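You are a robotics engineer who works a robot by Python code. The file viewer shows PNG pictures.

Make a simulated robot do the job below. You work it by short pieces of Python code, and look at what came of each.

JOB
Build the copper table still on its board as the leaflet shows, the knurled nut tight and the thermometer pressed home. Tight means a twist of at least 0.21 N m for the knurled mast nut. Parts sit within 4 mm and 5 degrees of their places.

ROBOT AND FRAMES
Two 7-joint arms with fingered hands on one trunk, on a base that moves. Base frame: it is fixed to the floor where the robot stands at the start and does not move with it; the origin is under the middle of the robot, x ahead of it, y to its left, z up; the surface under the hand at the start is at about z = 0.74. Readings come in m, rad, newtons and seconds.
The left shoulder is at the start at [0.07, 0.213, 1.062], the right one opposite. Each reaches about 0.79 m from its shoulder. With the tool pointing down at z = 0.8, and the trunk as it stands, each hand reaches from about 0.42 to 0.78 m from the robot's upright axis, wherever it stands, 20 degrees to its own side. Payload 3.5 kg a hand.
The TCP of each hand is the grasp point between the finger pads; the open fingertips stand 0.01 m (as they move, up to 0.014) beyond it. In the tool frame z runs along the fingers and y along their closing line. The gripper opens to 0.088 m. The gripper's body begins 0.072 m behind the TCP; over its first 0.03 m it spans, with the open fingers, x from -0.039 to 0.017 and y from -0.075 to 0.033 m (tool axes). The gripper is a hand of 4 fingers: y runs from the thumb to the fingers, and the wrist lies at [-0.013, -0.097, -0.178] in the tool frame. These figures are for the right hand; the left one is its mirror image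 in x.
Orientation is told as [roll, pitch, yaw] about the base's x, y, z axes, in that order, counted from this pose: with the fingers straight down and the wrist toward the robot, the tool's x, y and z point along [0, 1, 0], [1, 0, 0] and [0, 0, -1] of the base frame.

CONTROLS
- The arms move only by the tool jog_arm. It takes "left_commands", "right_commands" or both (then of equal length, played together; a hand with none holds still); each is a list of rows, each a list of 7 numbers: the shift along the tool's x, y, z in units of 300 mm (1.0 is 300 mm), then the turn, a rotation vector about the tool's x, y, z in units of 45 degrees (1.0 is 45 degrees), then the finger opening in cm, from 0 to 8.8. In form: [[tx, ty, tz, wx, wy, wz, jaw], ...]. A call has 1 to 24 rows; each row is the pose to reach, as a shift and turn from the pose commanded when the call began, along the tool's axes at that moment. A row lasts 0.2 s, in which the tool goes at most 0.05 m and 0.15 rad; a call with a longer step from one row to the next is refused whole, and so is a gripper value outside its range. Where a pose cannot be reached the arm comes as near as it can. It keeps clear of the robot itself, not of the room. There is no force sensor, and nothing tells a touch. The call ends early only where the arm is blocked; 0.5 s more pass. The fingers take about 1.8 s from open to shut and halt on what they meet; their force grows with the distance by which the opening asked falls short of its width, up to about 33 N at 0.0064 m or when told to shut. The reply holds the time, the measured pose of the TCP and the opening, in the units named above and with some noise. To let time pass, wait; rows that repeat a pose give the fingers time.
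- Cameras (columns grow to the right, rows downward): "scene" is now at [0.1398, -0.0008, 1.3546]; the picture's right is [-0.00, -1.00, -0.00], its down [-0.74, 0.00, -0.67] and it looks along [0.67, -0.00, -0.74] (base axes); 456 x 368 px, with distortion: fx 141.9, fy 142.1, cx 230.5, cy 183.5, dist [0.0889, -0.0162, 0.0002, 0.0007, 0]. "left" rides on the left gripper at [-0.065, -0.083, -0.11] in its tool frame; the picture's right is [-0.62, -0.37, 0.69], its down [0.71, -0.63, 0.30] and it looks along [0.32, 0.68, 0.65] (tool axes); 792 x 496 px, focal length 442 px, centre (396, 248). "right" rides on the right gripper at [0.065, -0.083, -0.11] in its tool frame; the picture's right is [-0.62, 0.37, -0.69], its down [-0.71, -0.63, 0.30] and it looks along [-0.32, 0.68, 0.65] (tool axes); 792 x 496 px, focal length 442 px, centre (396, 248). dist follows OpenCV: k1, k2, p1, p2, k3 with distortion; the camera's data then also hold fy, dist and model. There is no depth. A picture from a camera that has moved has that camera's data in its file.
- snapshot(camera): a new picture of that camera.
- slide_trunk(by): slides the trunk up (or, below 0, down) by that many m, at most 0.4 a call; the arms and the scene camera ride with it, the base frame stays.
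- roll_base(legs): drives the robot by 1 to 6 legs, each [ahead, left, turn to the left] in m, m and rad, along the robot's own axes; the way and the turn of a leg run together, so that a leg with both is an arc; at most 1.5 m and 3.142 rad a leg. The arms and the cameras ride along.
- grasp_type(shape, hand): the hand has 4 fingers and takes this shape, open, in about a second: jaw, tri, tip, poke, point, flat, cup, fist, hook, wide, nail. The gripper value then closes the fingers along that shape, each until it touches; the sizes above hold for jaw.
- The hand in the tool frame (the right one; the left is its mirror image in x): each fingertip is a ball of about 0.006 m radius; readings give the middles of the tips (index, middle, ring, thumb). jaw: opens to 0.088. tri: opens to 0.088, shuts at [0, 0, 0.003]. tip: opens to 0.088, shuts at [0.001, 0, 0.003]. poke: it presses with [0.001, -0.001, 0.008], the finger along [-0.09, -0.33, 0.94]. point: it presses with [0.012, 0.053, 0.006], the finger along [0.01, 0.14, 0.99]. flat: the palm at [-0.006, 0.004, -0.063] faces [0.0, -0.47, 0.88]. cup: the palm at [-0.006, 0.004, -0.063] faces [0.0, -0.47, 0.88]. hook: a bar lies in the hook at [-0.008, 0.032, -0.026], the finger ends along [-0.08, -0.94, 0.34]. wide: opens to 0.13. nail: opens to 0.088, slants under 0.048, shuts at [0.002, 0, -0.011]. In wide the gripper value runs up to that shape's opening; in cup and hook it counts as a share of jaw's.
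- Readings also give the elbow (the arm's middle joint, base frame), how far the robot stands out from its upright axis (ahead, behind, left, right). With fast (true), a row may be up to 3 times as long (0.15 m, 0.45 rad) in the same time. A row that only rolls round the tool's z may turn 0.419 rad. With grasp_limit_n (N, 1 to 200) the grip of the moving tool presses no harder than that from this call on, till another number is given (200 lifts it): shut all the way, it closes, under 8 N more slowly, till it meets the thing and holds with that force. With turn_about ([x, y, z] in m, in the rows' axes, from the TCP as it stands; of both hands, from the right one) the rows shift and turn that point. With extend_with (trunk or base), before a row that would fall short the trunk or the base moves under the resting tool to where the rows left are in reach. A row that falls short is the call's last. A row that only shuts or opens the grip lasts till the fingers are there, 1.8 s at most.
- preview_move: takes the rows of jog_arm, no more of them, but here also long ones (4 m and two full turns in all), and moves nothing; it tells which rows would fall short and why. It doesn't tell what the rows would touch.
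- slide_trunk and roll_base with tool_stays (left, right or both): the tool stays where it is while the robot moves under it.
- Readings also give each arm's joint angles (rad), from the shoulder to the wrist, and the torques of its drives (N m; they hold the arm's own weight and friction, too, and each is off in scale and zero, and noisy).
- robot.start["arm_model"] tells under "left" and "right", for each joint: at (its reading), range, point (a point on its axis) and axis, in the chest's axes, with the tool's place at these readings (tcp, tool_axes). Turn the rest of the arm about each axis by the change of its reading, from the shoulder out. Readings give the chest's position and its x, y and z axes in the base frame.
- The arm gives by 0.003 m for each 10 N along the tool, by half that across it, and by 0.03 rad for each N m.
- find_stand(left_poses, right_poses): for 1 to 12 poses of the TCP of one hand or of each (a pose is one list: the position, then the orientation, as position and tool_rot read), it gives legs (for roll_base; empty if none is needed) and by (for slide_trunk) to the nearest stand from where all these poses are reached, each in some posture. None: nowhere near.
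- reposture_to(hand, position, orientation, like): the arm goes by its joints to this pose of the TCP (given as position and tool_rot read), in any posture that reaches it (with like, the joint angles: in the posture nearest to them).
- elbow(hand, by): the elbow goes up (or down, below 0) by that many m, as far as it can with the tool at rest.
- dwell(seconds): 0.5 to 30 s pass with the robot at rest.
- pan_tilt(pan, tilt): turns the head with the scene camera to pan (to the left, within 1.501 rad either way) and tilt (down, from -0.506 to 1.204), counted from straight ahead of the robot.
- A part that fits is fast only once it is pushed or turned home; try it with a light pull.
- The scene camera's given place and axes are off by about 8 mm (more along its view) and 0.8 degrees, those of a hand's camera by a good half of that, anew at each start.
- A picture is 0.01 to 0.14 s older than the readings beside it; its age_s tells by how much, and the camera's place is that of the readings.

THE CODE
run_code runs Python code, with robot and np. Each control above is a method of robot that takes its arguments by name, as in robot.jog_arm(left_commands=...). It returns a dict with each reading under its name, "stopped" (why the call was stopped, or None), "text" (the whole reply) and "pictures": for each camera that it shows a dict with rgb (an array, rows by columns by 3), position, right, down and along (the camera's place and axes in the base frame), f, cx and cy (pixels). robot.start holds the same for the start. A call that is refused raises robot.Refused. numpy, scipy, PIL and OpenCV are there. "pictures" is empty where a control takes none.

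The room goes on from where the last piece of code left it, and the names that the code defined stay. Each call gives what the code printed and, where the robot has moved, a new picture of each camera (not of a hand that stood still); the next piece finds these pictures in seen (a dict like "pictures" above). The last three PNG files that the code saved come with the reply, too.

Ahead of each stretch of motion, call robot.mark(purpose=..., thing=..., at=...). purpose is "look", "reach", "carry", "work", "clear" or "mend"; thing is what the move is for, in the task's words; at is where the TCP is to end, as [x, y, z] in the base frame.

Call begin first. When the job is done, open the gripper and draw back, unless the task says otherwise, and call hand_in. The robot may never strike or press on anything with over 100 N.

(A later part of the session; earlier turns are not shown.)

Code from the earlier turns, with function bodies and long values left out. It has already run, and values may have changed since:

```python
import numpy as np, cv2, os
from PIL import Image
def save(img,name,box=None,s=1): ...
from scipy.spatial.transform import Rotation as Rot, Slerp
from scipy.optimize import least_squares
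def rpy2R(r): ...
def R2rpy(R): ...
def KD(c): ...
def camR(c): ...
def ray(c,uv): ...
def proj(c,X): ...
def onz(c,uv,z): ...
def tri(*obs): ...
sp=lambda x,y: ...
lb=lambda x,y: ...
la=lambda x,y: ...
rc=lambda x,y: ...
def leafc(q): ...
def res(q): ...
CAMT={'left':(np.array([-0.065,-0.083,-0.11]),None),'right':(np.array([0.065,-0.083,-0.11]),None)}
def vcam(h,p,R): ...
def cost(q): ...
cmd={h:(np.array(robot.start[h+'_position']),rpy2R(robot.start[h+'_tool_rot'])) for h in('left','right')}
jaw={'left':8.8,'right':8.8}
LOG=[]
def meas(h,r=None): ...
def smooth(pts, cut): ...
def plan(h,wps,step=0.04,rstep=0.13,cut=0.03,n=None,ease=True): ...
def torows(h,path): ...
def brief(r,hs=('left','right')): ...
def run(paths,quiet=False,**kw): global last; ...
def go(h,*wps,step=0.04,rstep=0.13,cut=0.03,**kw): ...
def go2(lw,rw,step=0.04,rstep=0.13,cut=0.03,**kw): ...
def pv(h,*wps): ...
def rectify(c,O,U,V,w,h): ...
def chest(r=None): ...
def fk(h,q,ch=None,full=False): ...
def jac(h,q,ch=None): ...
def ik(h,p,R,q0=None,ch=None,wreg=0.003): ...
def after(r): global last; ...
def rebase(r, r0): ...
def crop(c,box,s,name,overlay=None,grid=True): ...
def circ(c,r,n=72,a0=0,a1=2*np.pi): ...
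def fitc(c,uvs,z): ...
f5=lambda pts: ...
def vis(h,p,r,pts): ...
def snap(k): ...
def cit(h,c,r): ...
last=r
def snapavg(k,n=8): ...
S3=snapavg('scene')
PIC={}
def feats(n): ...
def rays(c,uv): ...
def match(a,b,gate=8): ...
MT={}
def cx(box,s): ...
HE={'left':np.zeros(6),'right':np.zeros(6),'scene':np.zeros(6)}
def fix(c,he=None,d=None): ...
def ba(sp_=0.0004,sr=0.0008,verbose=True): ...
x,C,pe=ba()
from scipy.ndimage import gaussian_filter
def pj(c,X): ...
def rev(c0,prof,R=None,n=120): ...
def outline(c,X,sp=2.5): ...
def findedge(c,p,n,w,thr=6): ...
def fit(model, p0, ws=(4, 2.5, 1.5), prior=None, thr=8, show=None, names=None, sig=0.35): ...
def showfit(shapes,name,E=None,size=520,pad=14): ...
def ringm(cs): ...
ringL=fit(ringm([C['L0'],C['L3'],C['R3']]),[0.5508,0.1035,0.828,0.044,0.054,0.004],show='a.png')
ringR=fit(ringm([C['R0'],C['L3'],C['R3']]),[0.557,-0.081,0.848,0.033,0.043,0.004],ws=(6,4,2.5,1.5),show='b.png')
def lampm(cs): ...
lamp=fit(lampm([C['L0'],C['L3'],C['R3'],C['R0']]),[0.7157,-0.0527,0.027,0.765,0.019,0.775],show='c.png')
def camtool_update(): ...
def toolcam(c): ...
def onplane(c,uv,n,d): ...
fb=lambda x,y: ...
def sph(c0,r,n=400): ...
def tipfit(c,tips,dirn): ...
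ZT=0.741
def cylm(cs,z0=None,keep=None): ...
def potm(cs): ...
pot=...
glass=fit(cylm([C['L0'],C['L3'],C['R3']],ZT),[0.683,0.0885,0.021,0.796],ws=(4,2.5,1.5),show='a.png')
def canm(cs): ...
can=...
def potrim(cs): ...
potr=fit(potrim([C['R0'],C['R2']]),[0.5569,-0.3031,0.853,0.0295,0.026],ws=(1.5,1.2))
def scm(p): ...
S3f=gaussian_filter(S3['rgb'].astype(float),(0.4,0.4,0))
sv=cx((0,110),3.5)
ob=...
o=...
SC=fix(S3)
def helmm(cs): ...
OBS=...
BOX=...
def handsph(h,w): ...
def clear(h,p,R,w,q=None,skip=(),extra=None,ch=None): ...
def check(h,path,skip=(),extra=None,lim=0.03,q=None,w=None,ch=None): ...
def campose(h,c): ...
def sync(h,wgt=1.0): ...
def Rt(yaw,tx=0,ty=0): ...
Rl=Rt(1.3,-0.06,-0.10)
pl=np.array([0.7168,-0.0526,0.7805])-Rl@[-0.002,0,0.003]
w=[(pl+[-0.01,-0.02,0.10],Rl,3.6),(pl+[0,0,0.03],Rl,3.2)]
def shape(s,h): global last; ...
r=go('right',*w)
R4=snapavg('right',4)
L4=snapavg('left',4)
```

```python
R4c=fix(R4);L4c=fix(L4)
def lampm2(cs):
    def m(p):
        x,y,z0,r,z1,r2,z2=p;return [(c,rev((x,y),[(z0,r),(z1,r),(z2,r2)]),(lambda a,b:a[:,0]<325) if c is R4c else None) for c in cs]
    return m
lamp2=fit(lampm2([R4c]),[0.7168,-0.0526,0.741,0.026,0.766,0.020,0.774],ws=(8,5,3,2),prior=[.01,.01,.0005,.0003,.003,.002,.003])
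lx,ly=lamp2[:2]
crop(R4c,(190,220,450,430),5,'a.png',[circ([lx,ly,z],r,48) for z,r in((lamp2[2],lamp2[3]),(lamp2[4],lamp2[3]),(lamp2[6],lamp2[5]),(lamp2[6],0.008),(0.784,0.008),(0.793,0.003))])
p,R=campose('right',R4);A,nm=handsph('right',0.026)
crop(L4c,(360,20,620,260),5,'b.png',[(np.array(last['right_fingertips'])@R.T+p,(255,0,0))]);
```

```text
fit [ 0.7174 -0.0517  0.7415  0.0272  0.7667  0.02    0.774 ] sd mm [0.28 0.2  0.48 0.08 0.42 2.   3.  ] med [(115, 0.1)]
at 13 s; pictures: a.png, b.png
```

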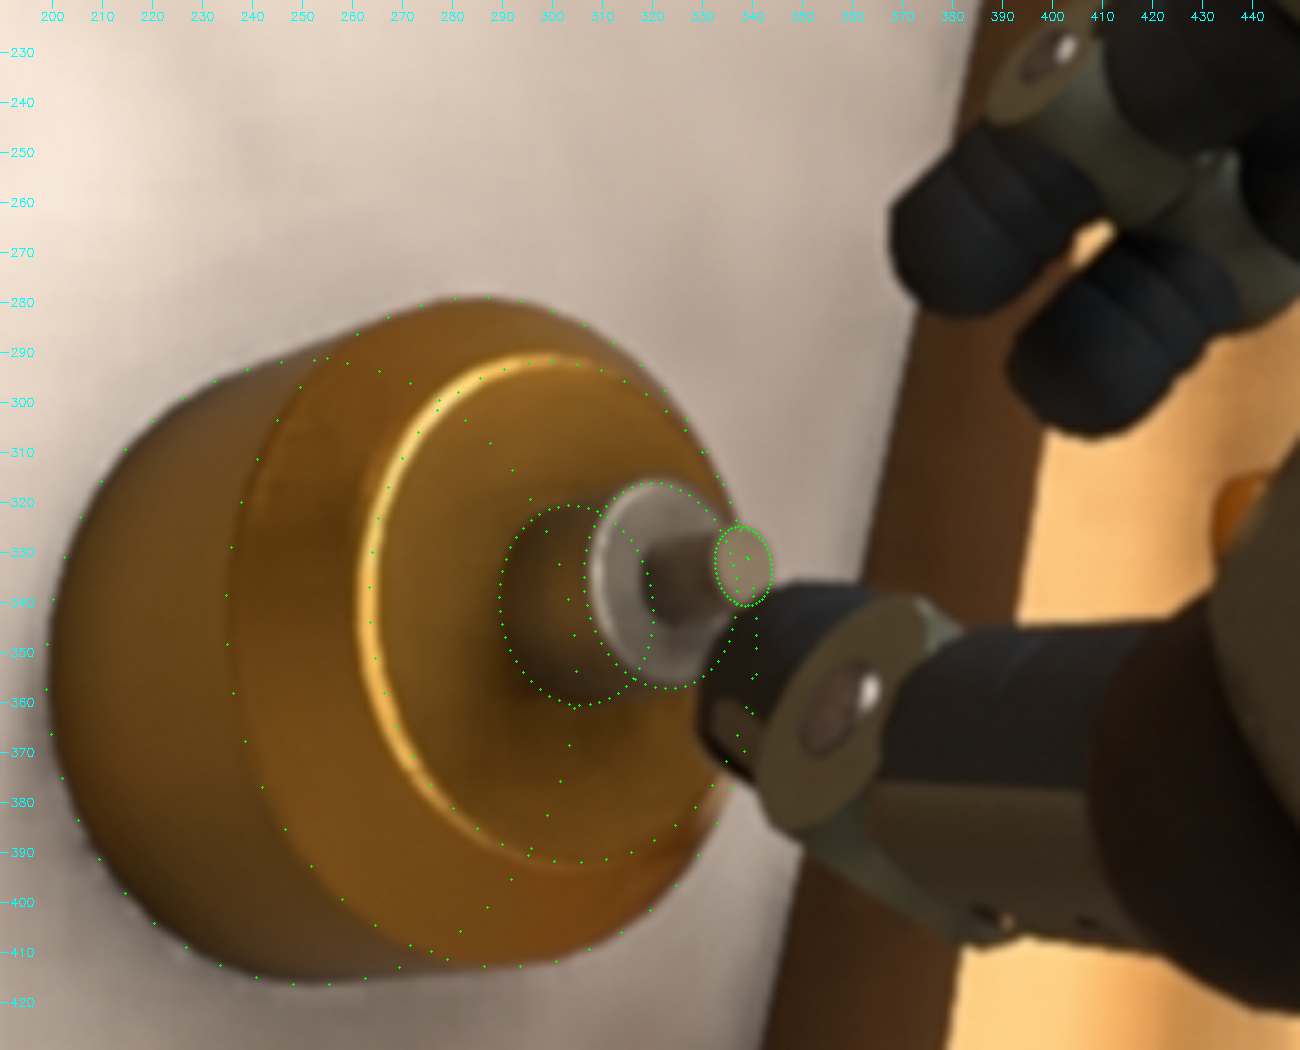

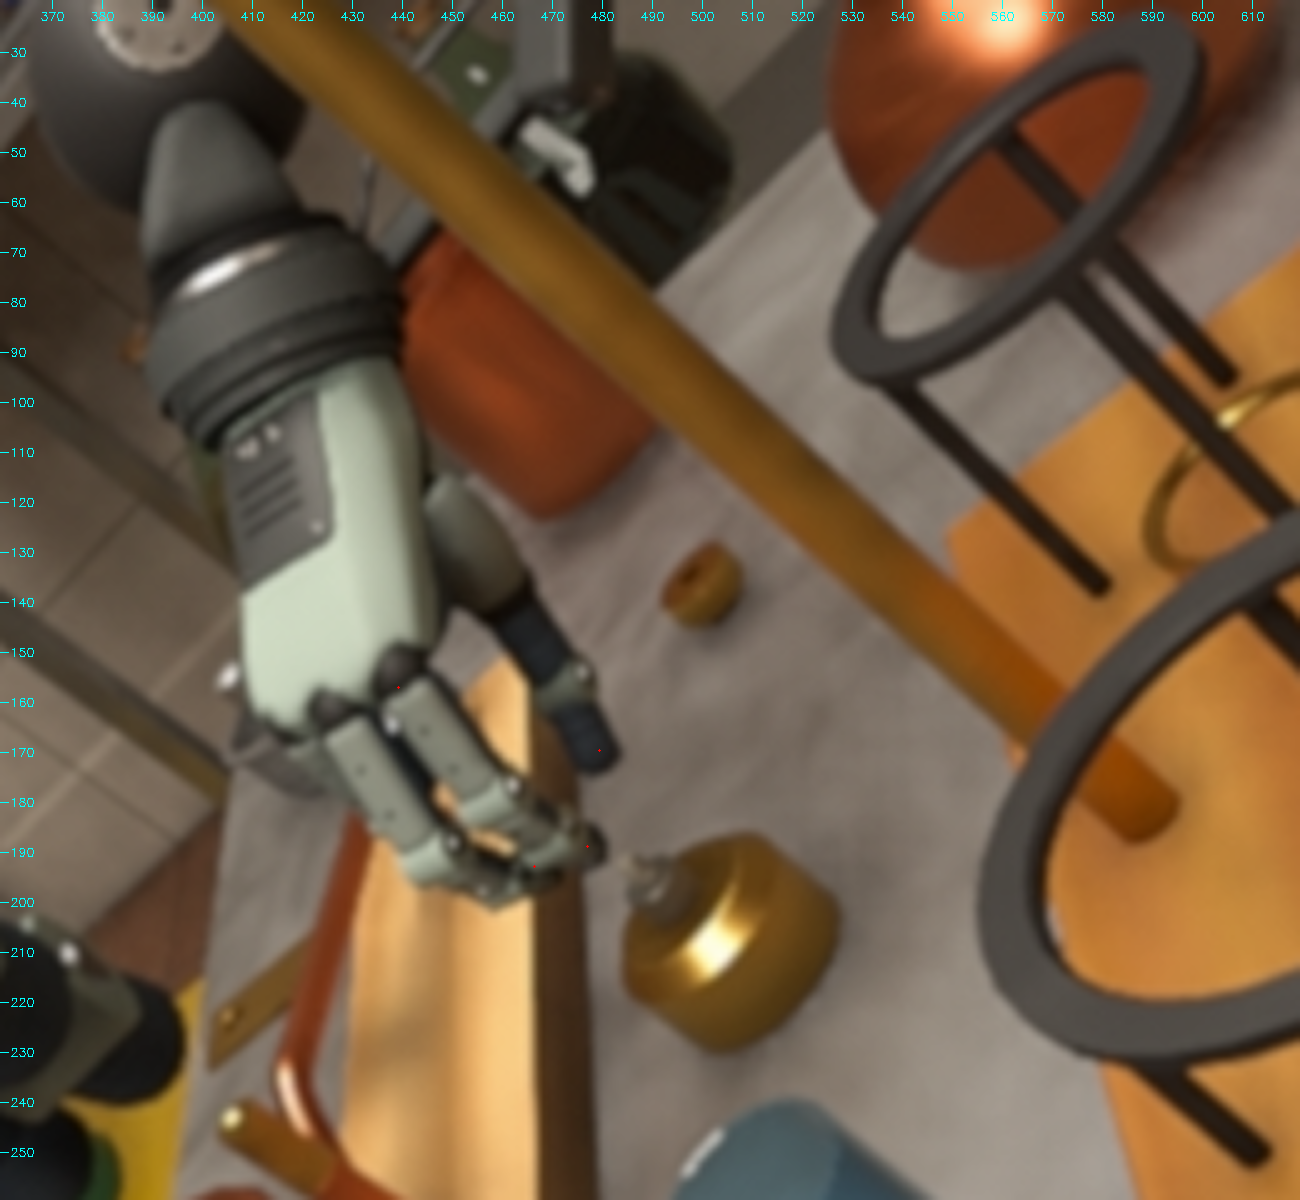

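```python
sync('right')
pl=np.array([0.7172,-0.0521,0.7812])-Rl@[0,0,0.0025]
r=go('right',(pl+[0,0,0.018],Rl,3.0),(pl,Rl,2.6),step=0.015,cut=0.005);sync('right',0)
def grip(h,j,lim=None,n=1,**kw):
    if lim: kw['grasp_limit_n']=lim
    r=run({h:[(cmd[h][0],cmd[h][1],j)]*n},**kw);print(r[h+'_fingertips']);return r
c=snap('right');p,R=campose('right',c);print('tcp-aim mm',(p-pl)*1e3)
if np.linalg.norm(p-pl)<0.0022:
    r=grip('right',0,12)
c=fix(snap('right'));crop(c,(260,200,480,420),4,'a.png');
```

```text
sync right [-3.9 -0.4  3.2] [3.4 1.8 6.7]
t 13.9 stopped None
right [0.7213, -0.0529, 0.7829] [-0.101, -0.059, 1.304] w 0.0268 err mm [ 4.4 -0.7 -0.8] q [1.988, -0.18, -0.25, 1.332, -0.911, -0.113, -0.833] tq [15.72, 0.13, -1.28, -3.84, -0.57, 0.04, 0.09]
sync right [ 4.1  0.4 -0.6] [ 0.7 -1.  -2.5]
tcp-aim mm [ 3.923   0.8885 -0.5478]
at 14 s; pictures: scene, right, a.png
```

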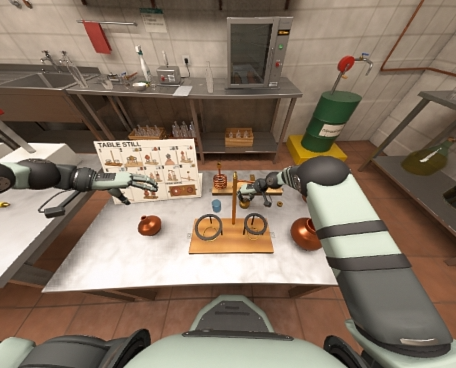

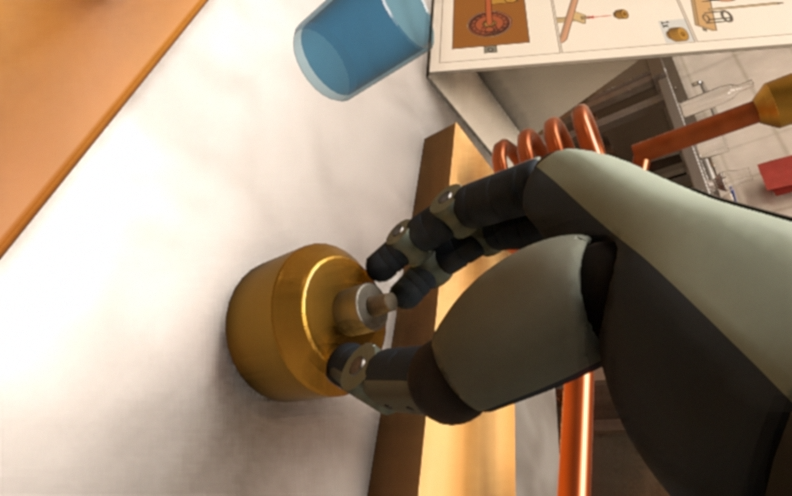

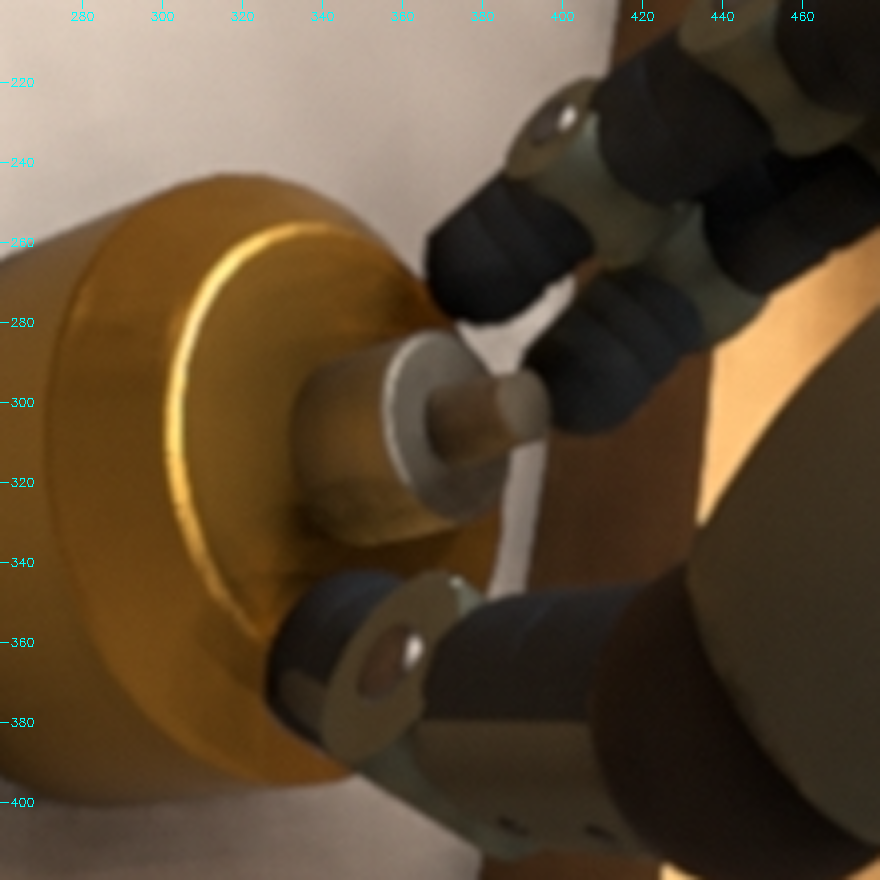

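```python
done=set()
for k,c,r in LOG:
    if k=='right' and 't' in r and r['t'] not in done and r['t']!=5.7:
        done.add(r['t']);p,R=campose('right',c);pf,Rf=fk('right',r['right_joint angles'],chest(r))
        print(r['t'],p,R2rpy(R),'read',r['right_position'],'fk-cam',((pf-p)*1e3).round(1),r['chest position'],r['chest axes'][0],r['robot x, y, heading'],r['trunk travel left (down, up)'])
print(last['text'])
```

```text
8.9 [ 0.6072 -0.1972  1.021 ] [-0.0003 -0.0947  1.1487] read [0.6063, -0.1964, 1.0219] fk-cam [-2.6  1.6  0.6] [0.1522, 0.002, 1.0616] [1.0, 0.0035, -0.0025] [0.1497, 0.0003, 0.005] [-0.625, 0.215]
9.4 [ 0.6072 -0.1973  1.0211] [-0.0003 -0.095   1.1487] read [0.6063, -0.1965, 1.0219] fk-cam [-2.6  1.6  0.4] [0.1522, 0.0019, 1.0616] [1.0, 0.0035, -0.0025] [0.1497, 0.0003, 0.005] [-0.625, 0.215]
12.6 [ 0.7108 -0.0528  0.8172] [-0.0974 -0.0631  1.3128] read [0.7103, -0.052, 0.8148] fk-cam [-2.3  1.4  0.4] [0.1519, 0.0023, 1.0623] [1.0, 0.0035, -0.003] [0.1497, 0.0003, 0.005] [-0.625, 0.215]
13.9 [ 0.7208 -0.0513  0.7831] [-0.101  -0.0613  1.3034] read [0.7213, -0.0529, 0.7829] fk-cam [-2.2  0.1  1. ] [0.1515, 0.0022, 1.0623] [1.0, 0.0035, -0.0027] [0.1497, 0.0003, 0.005] [-0.625, 0.215]
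t: 13.9
left_position: [0.5779, 0.311, 0.9814]
left_tool_rot: [0.0, -0.35, -1.2]
left_gripper_width: 0.0878
left_shape: jaw
left_fingertips: [[-0.0051, 0.0492, 0.0019], [0.0085, 0.0504, 0.0031], [0.0227, 0.0503, -0.0001], [0.0001, -0.0506, 0.0015]]
left_joint angles: [2.806, 1.408, 0.571, 1.798, 0.864, -0.869, -1.988]
left_joint torques: [5.91, -11.08, 6.59, -1.58, -0.94, -0.36, 0.08]
left_elbow: [0.2605, 0.5047, 1.1124]
right_position: [0.7213, -0.0529, 0.7829]
right_tool_rot: [-0.101, -0.059, 1.304]
right_gripper_width: 0.0268
right_shape: tri
right_fingertips: [[0.0069, 0.0191, 0.0027], [-0.0073, 0.0191, 0.0028], [-0.0207, -0.0059, -0.0471], [0.0001, -0.0198, 0.0021]]
right_joint angles: [1.988, -0.18, -0.25, 1.332, -0.911, -0.113, -0.833]
right_joint torques: [15.72, 0.13, -1.28, -3.84, -0.57, 0.04, 0.09]
right_elbow: [0.4974, -0.1658, 1.154]
right joints allow a turn about the tool's z of: [0.698, -1.222]
trunk travel left (down, up): [-0.625, 0.215]
robot x, y, heading: [0.1497, 0.0003, 0.005]
stands out: [0.609, 0.265, 0.567, 0.273]
chest position: [0.1515, 0.0022, 1.0623]
chest axes: [[1.0, 0.0035, -0.0027], [-0.0035, 1.0, -0.0016], [0.0027, 0.0016, 1.0]]
head pan, tilt: [-0.003, 0.827]
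at 14 s; pictures: none, as the robot has not moved
```

```python
sync('right')
r=go('right',(pl,Rl,2.6),step=0.003)
c=snap('right');p,R=campose('right',c);print('tcp-aim mm',(p-pl)*1e3)
if np.linalg.norm(p-pl)<0.0022:
    r=grip('right',0,12)
c=fix(snap('right'));crop(c,(260,200,480,420),4,'a.png');print((campose('right',snap('right'))[0]-pl)*1e3)
```

```text
sync right [ 4.1  0.4 -0.6] [ 0.7 -1.  -2.5]
t 14.8 stopped None
right [0.7171, -0.0523, 0.7824] [-0.101, -0.059, 1.304] w 0.0242 err mm [ 0.2 -0.1 -1.3] q [1.998, -0.185, -0.251, 1.358, -0.913, -0.103, -0.843] tq [15.93, 0.21, -1.46, -3.06, -0.6, -0.04, 0.09]
tcp-aim mm [-0.8593 -0.1451 -0.1146]
t 15.7 stopped None
right [0.717, -0.0526, 0.7827] [-0.101, -0.059, 1.304] w 0.0167 err mm [ 0.1 -0.4 -1. ] q [1.998, -0.185, -0.251, 1.358, -0.913, -0.103, -0.843] tq [15.38, 0.04, -1.36, -3.41, -0.52, 0.03, 0.1]
[[0.0069, 0.0172, 0.0034], [-0.0073, 0.0086, 0.0039], [-0.0207, -0.0059, -0.0471], [-0.0017, -0.0192, 0.0033]]
[-0.8799 -0.5149  0.1183]
at 16 s; pictures: scene, right, a.png
```

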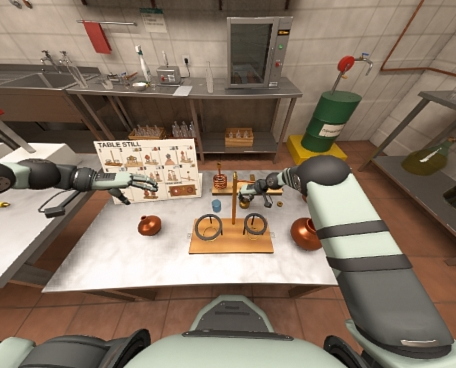

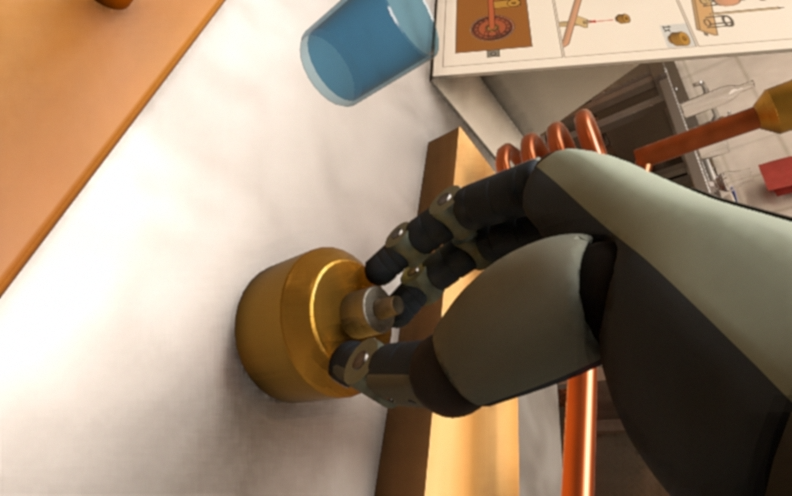

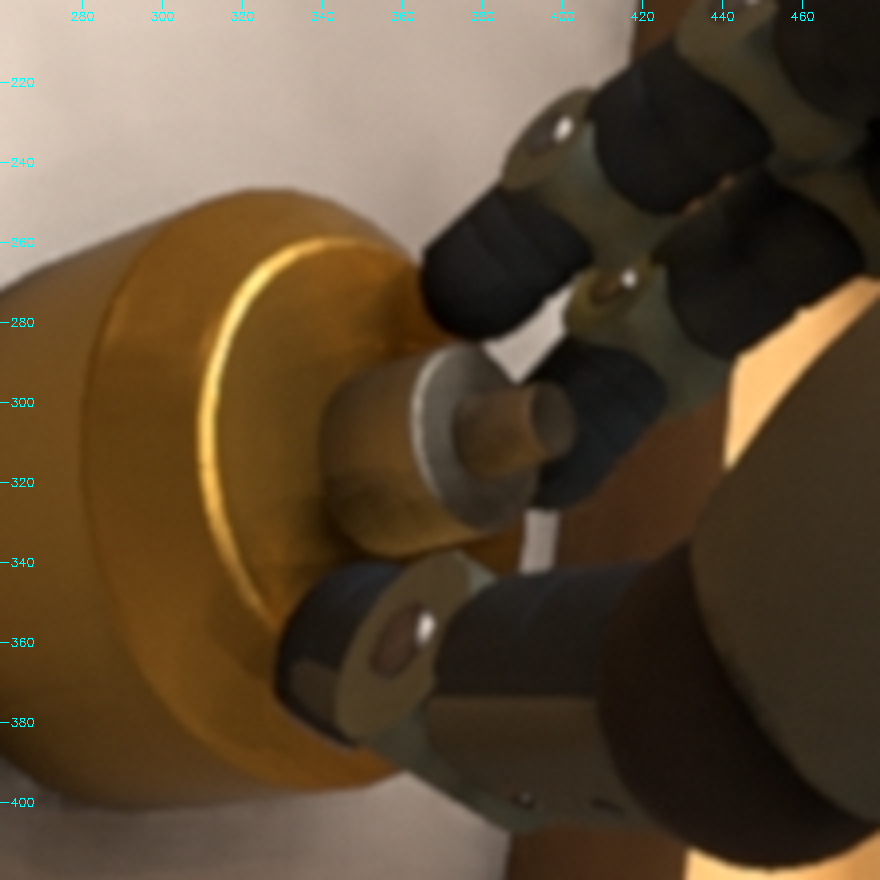

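```python
c=fix(snapavg('right',4));R5c=c
def collm(c):
    def m(p):
        x,y,z0=p
        return [(c,rev((x,y),[(z0,0.027),(z0+0.0252,0.027)]),lambda a,b:(a[:,0]<335)&(b[:,0]<0.1)),(c,circ([x,y,z0+0.0425],0.008),lambda a,b:b[:,0]<-0.2),(c,circ([x,y,z0+0.0515],0.003),None)]
    return m
q=fit(collm(c),[0.7172,-0.052,0.7415],ws=(4,2.5,1.5),show='a.png',prior=[.01,.01,.002],thr=5)
p,R=campose('right',LOG[-1][1]);print('collar mid in tool',R.T@(np.array([q[0],q[1],q[2]+0.0375])-p),'top of lamp',q[2]+0.0325)
print('tips',np.array(last['right_fingertips'])@R.T+p)
c=fix(snapavg('left',4));crop(c,(440,140,540,240),10,'b.png',[(np.array(last['right_fingertips'])@R.T+p,(255,0,0)),circ([q[0],q[1],q[2]+0.0425],0.008,24),circ([q[0],q[1],q[2]+0.0325],0.02,36)]);
```

```text
fit [ 0.7152 -0.0514  0.7431] sd mm [0.05 0.05 0.09] med [(76, 0.15), (24, 0.96), (19, 0.42)]
collar mid in tool [0.0015 0.0008 0.0031] top of lamp 0.7756288336981509
tips [[ 0.7143 -0.0342  0.7808]
 [ 0.7257 -0.0462  0.7812]
 [ 0.729  -0.0654  0.8323]
 [ 0.713  -0.0715  0.7795]]
at 16 s; pictures: a.png, b.png
```

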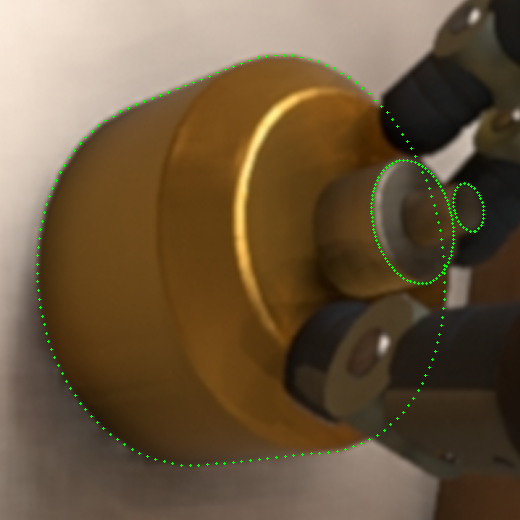

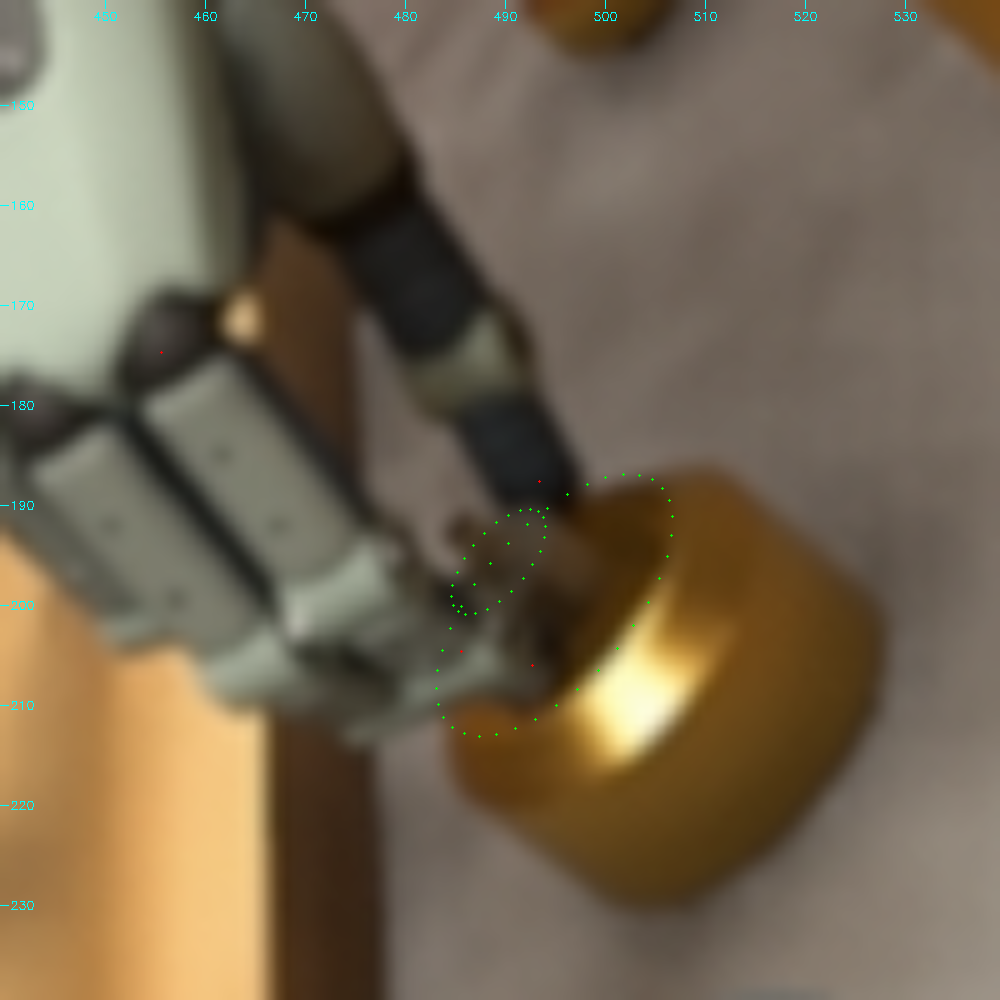

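```python
robot.mark(purpose='mend',thing='lamp',at=list(map(float,cmd['right'][0]+[0,0,0.0022])))
p1=cmd['right'][0]+[0.0003,0.0003,0.0023]
r=run({'right':[(p1,Rl,2.6),(p1,Rl,2.6)]});print(r['right_fingertips'])
p,R=campose('right',snap('right'));print(p,np.array(last['right_fingertips'])@R.T+p)
r=grip('right',0,12)
c=snap('right');p,R=campose('right',c);print(p,np.array(last['right_fingertips'])@R.T+p);crop(fix(c),(260,200,480,420),4,'a.png');
```

```text
t 16.6 stopped None
right [0.7155, -0.0522, 0.7843] [-0.097, -0.061, 1.302] w 0.0263 err mm [-1.7 -0.3 -1.7] q [2.004, -0.187, -0.251, 1.361, -0.915, -0.103, -0.843] tq [17.2, 1.33, -1.6, -4.34, -0.79, 0.28, 0.06]
[[0.0068, 0.0179, 0.0027], [-0.0068, 0.0193, 0.0034], [-0.0207, -0.0059, -0.0471], [-0.0002, -0.0198, 0.0016]]
[ 0.7166 -0.0523  0.7857] [[ 0.7151 -0.0332  0.7834]
 [ 0.7286 -0.0354  0.7842]
 [ 0.7297 -0.065   0.8342]
 [ 0.7118 -0.0714  0.783 ]]
t 17.7 stopped None
right [0.7158, -0.0522, 0.7845] [-0.098, -0.059, 1.304] w 0.013 err mm [-1.4 -0.3 -1.5] q [2.004, -0.185, -0.251, 1.361, -0.915, -0.103, -0.841] tq [16.98, 0.99, -1.62, -3.91, -0.68, 0.15, 0.07]
[[0.008, 0.0137, 0.0028], [-0.0075, 0.0065, 0.0041], [-0.0207, -0.0059, -0.0471], [-0.0002, -0.0163, 0.0033]]
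[ 0.717  -0.0523  0.7859] [[ 0.7132 -0.0369  0.7831]
 [ 0.7263 -0.0479  0.7829]
 [ 0.73   -0.065   0.8343]
 [ 0.7133 -0.0679  0.7816]]
at 18 s; pictures: scene, right, a.png
```

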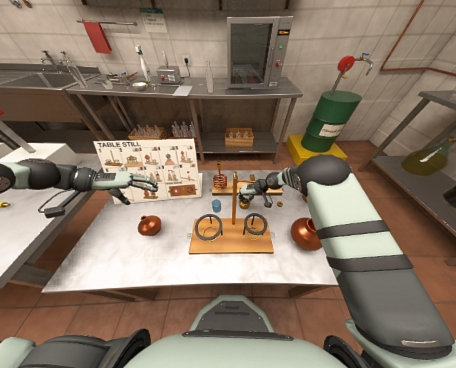

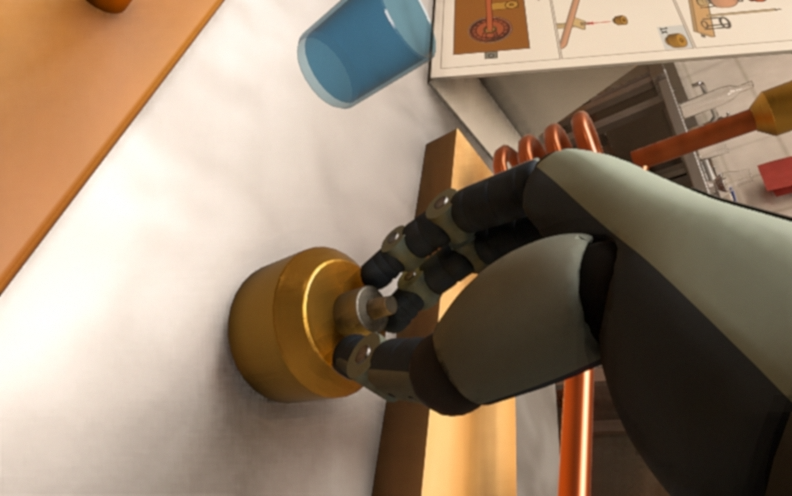

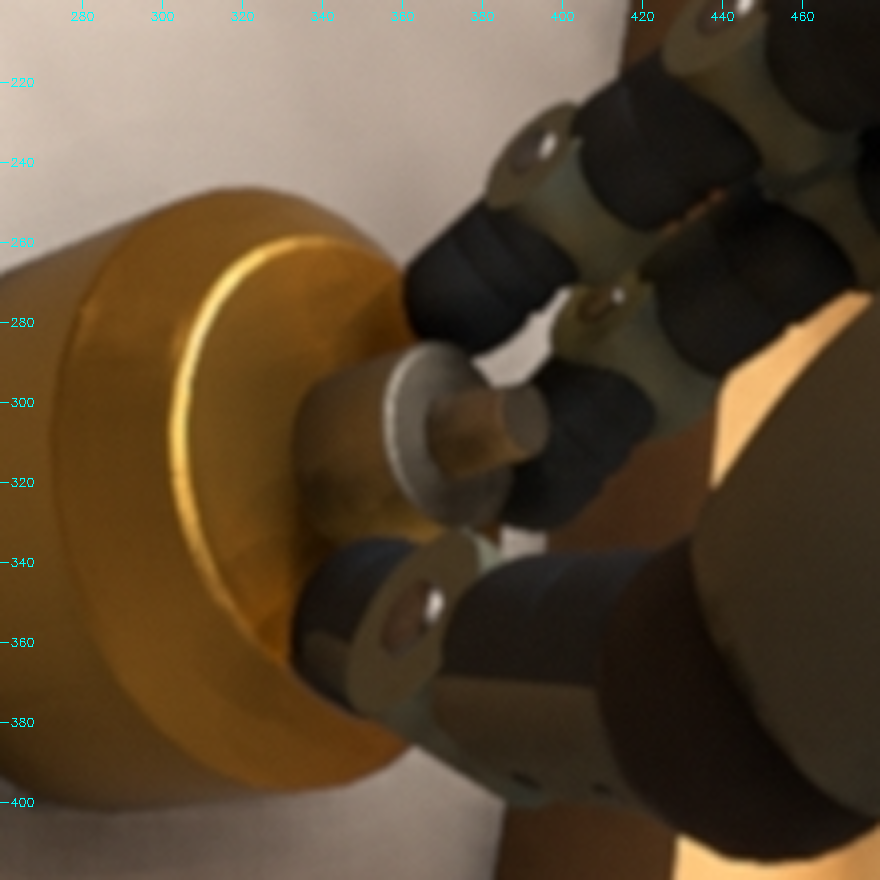

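```python
c0=snapavg('right',6);c=fix(c0);p,R=campose('right',c0)
T_=np.array(last['right_fingertips'])@R.T+p
def ball(c,t,r=0.006):
    v=np.array(t)-c['position'];v/=np.linalg.norm(v);e1=np.cross(v,[0,0,1.]);e1/=np.linalg.norm(e1);e2=np.cross(v,e1);a=np.linspace(0,2*np.pi,40)[:,None];return np.array(t)+r*(np.cos(a)*e1+np.sin(a)*e2)
def bright(c,g=0.6):
    o=dict(c);o['rgb']=(255*(c['rgb']/255.)**g).astype(np.uint8);return o
crop(bright(c),(300,230,440,390),7,'a.png',[(ball(c,t),(255,0,0)) for t in T_[[0,1,3]]]+[circ([0.7172,-0.0521,z],r,48) for z,r in((0.774,0.02),(0.774,0.008),(0.784,0.008),(0.793,0.003))])
c=fix(snapavg('left',8));crop(bright(c),(455,160,535,235),12,'b.png',[(ball(c,t),(255,0,0)) for t in T_[[0,1,3]]]+[circ([0.7172,-0.0521,z],r,24) for z,r in((0.774,0.02),(0.784,0.008))]);
```

```text
at 18 s; pictures: a.png, b.png
```

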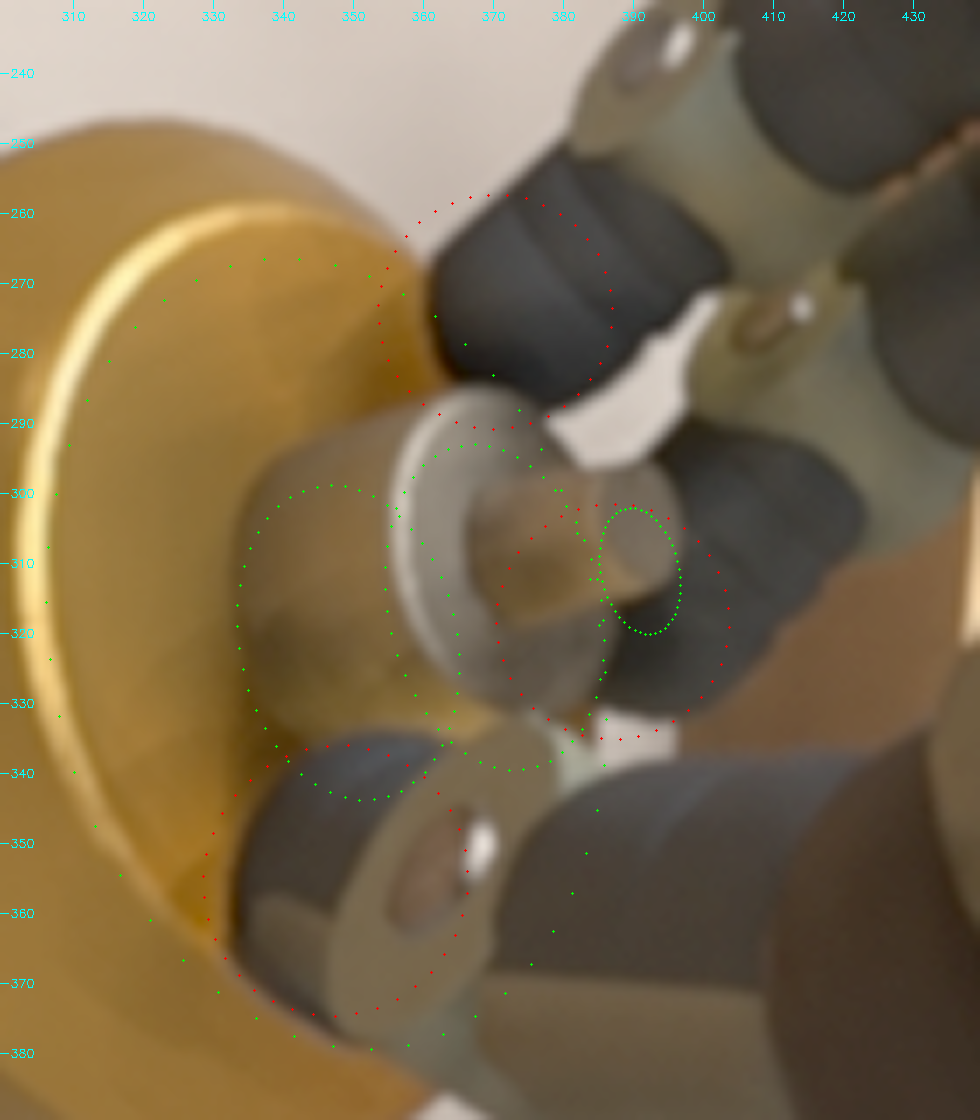

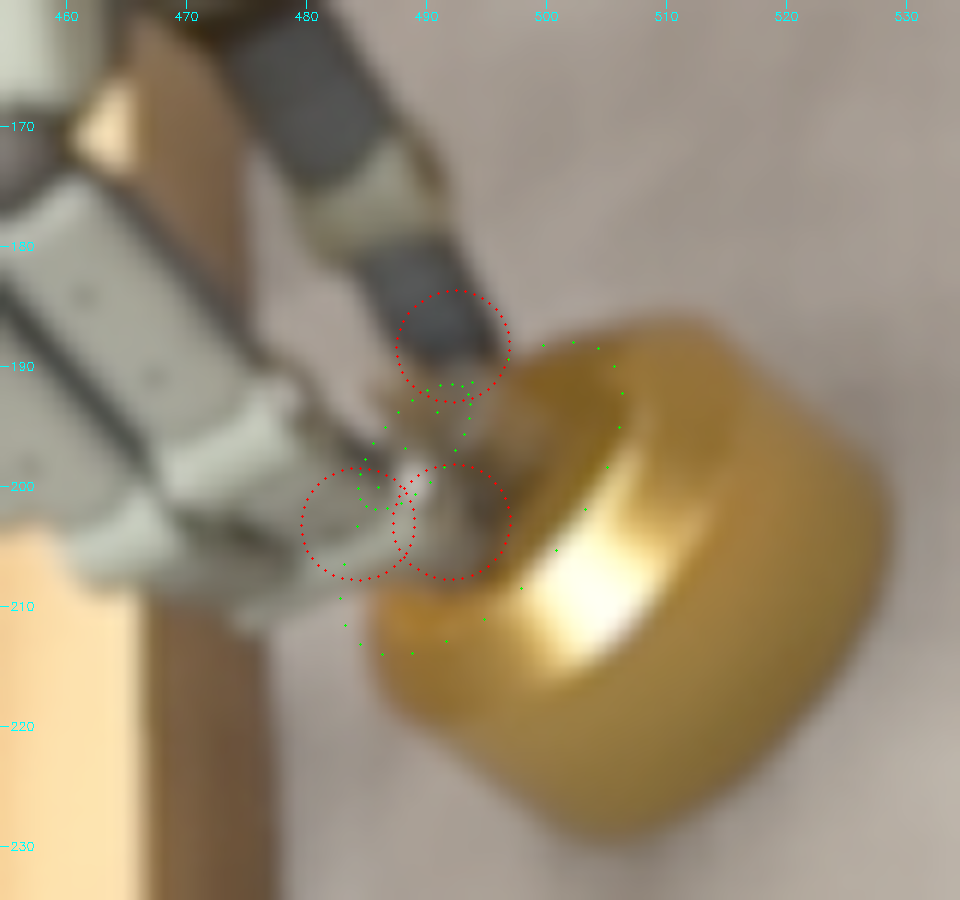

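```python
robot.mark(purpose='carry',thing='lamp',at=[0.5507,0.1042,0.802])
p1=cmd['right'][0].copy()
r=run({'right':[(p1+[0,0,z],Rl,0) for z in(0.003,0.009,0.018,0.028)]});print(r['right_fingertips'])
c0=snapavg('right',4);c=fix(c0);cl=fix(snapavg('left',4))
Image.fromarray(np.hstack([crop(bright(c),(220,230,440,420),4,None),crop(bright(cl),(440,140,535,235),8,None)])).save('a.png')
```

```text
t 19.0 stopped None
right [0.716, -0.053, 0.8131] [-0.098, -0.059, 1.304] w 0.004 err mm [-1.2 -1.1 -0.9] q [2.075, -0.188, -0.251, 1.393, -0.934, -0.136, -0.819] tq [17.37, 0.79, -1.36, -4.49, -0.61, 0.19, 0.08]
[[0.0069, 0.0069, 0.0027], [-0.0069, 0.0012, 0.0015], [-0.021, -0.0067, -0.0509], [0.001, -0.0049, 0.001]]
at 19 s; pictures: scene, right, a.png
```

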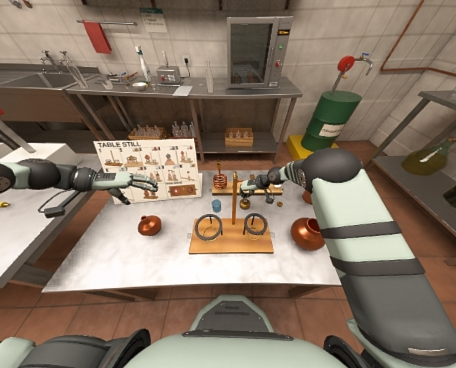

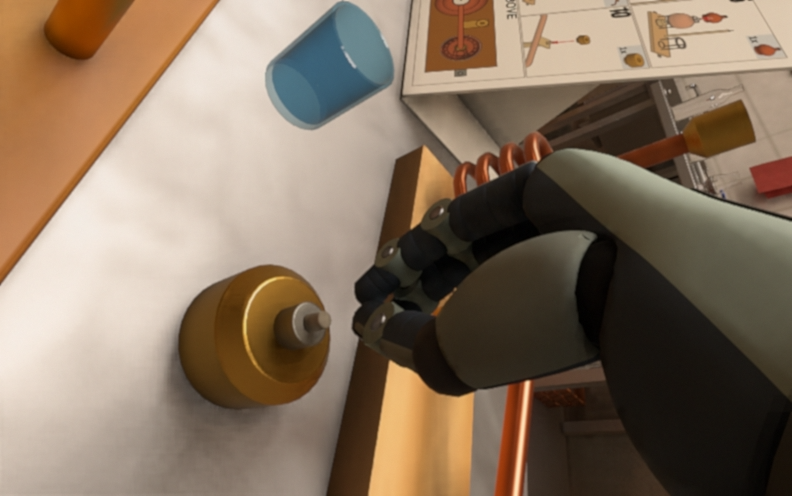

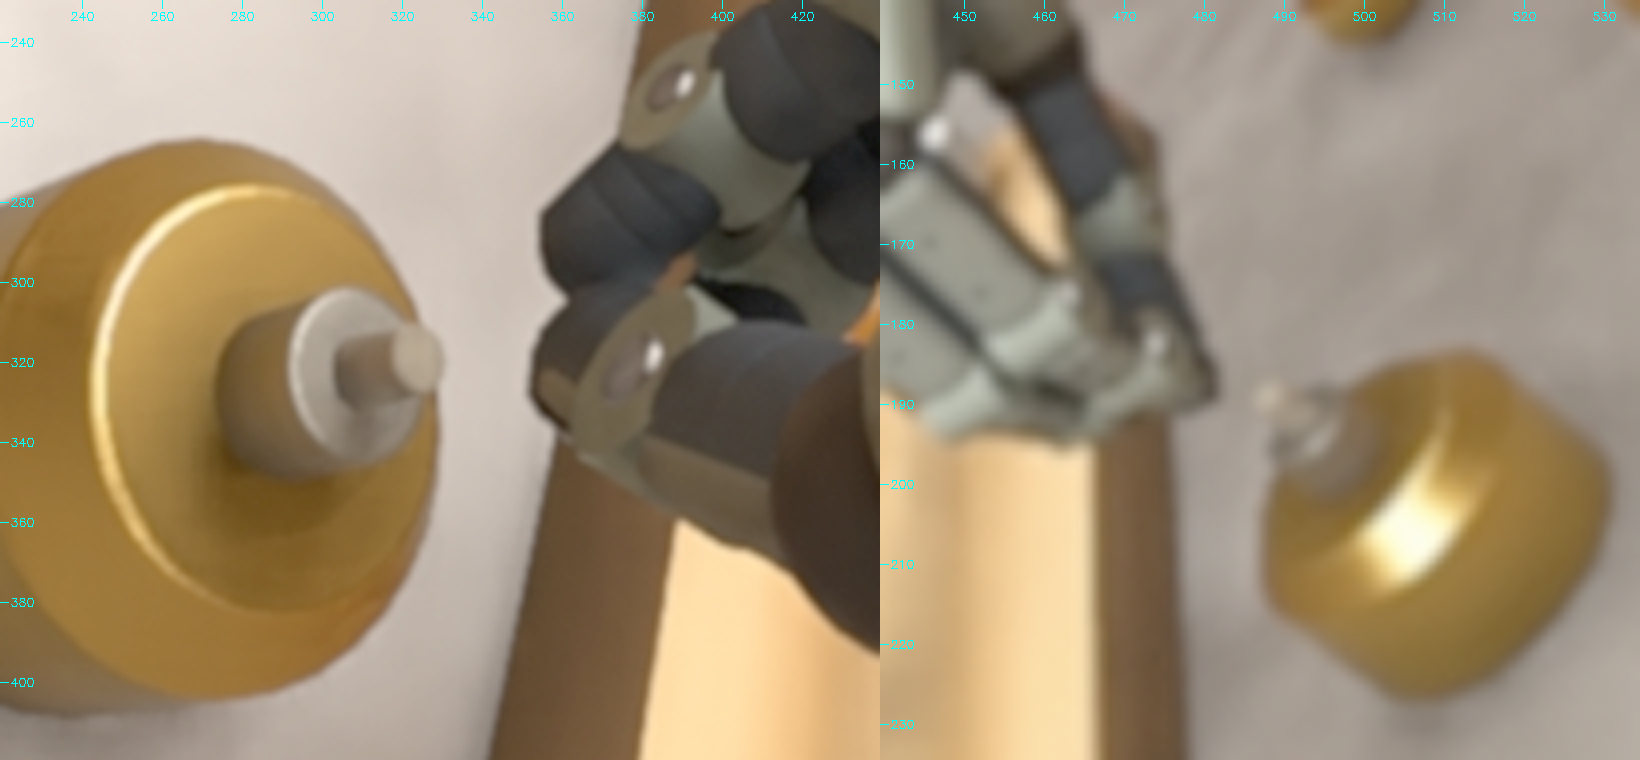

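```python
R6=c0;L6=LOG[-1][1];print(L6['hand'])
PIC['R4']=R4;PIC['R6']=R6
def addpic(n,c,against=None):
    PIC[n]=c;feats(n)
    for a in (against or list(PIC)):
        if a!=n:
            m=match(a,n,6)
            if len(m)>=10 and np.linalg.norm(PIC[a]['position']-c['position'])>0.02: MT[a,n]=m;print(a,n,len(m),end=' | ')
addpic('R4',R4,[k for k in PIC if k!='R6']);addpic('R6',R6)
crop(R4,(0,0,792,250),2,'a.png');crop(R6,(0,0,792,250),2,'b.png')
tR=toolcam(PIC['R2']);tL=toolcam(PIC['L1'])
m=dict(tL);m['rgb']=tL['rgb'][:,::-1].copy()
Image.fromarray(np.hstack([crop(bright(tR),(260,140,640,496),2.1,None),crop(bright(m),(260,140,640,496),2.1,None)])).save('c.png')
```

```text
left
L1 R4 48 | L3 R4 19 | R3 R4 58 | L1 R6 47 | R3 R6 51 |
at 19 s; pictures: a.png, b.png, c.png
```

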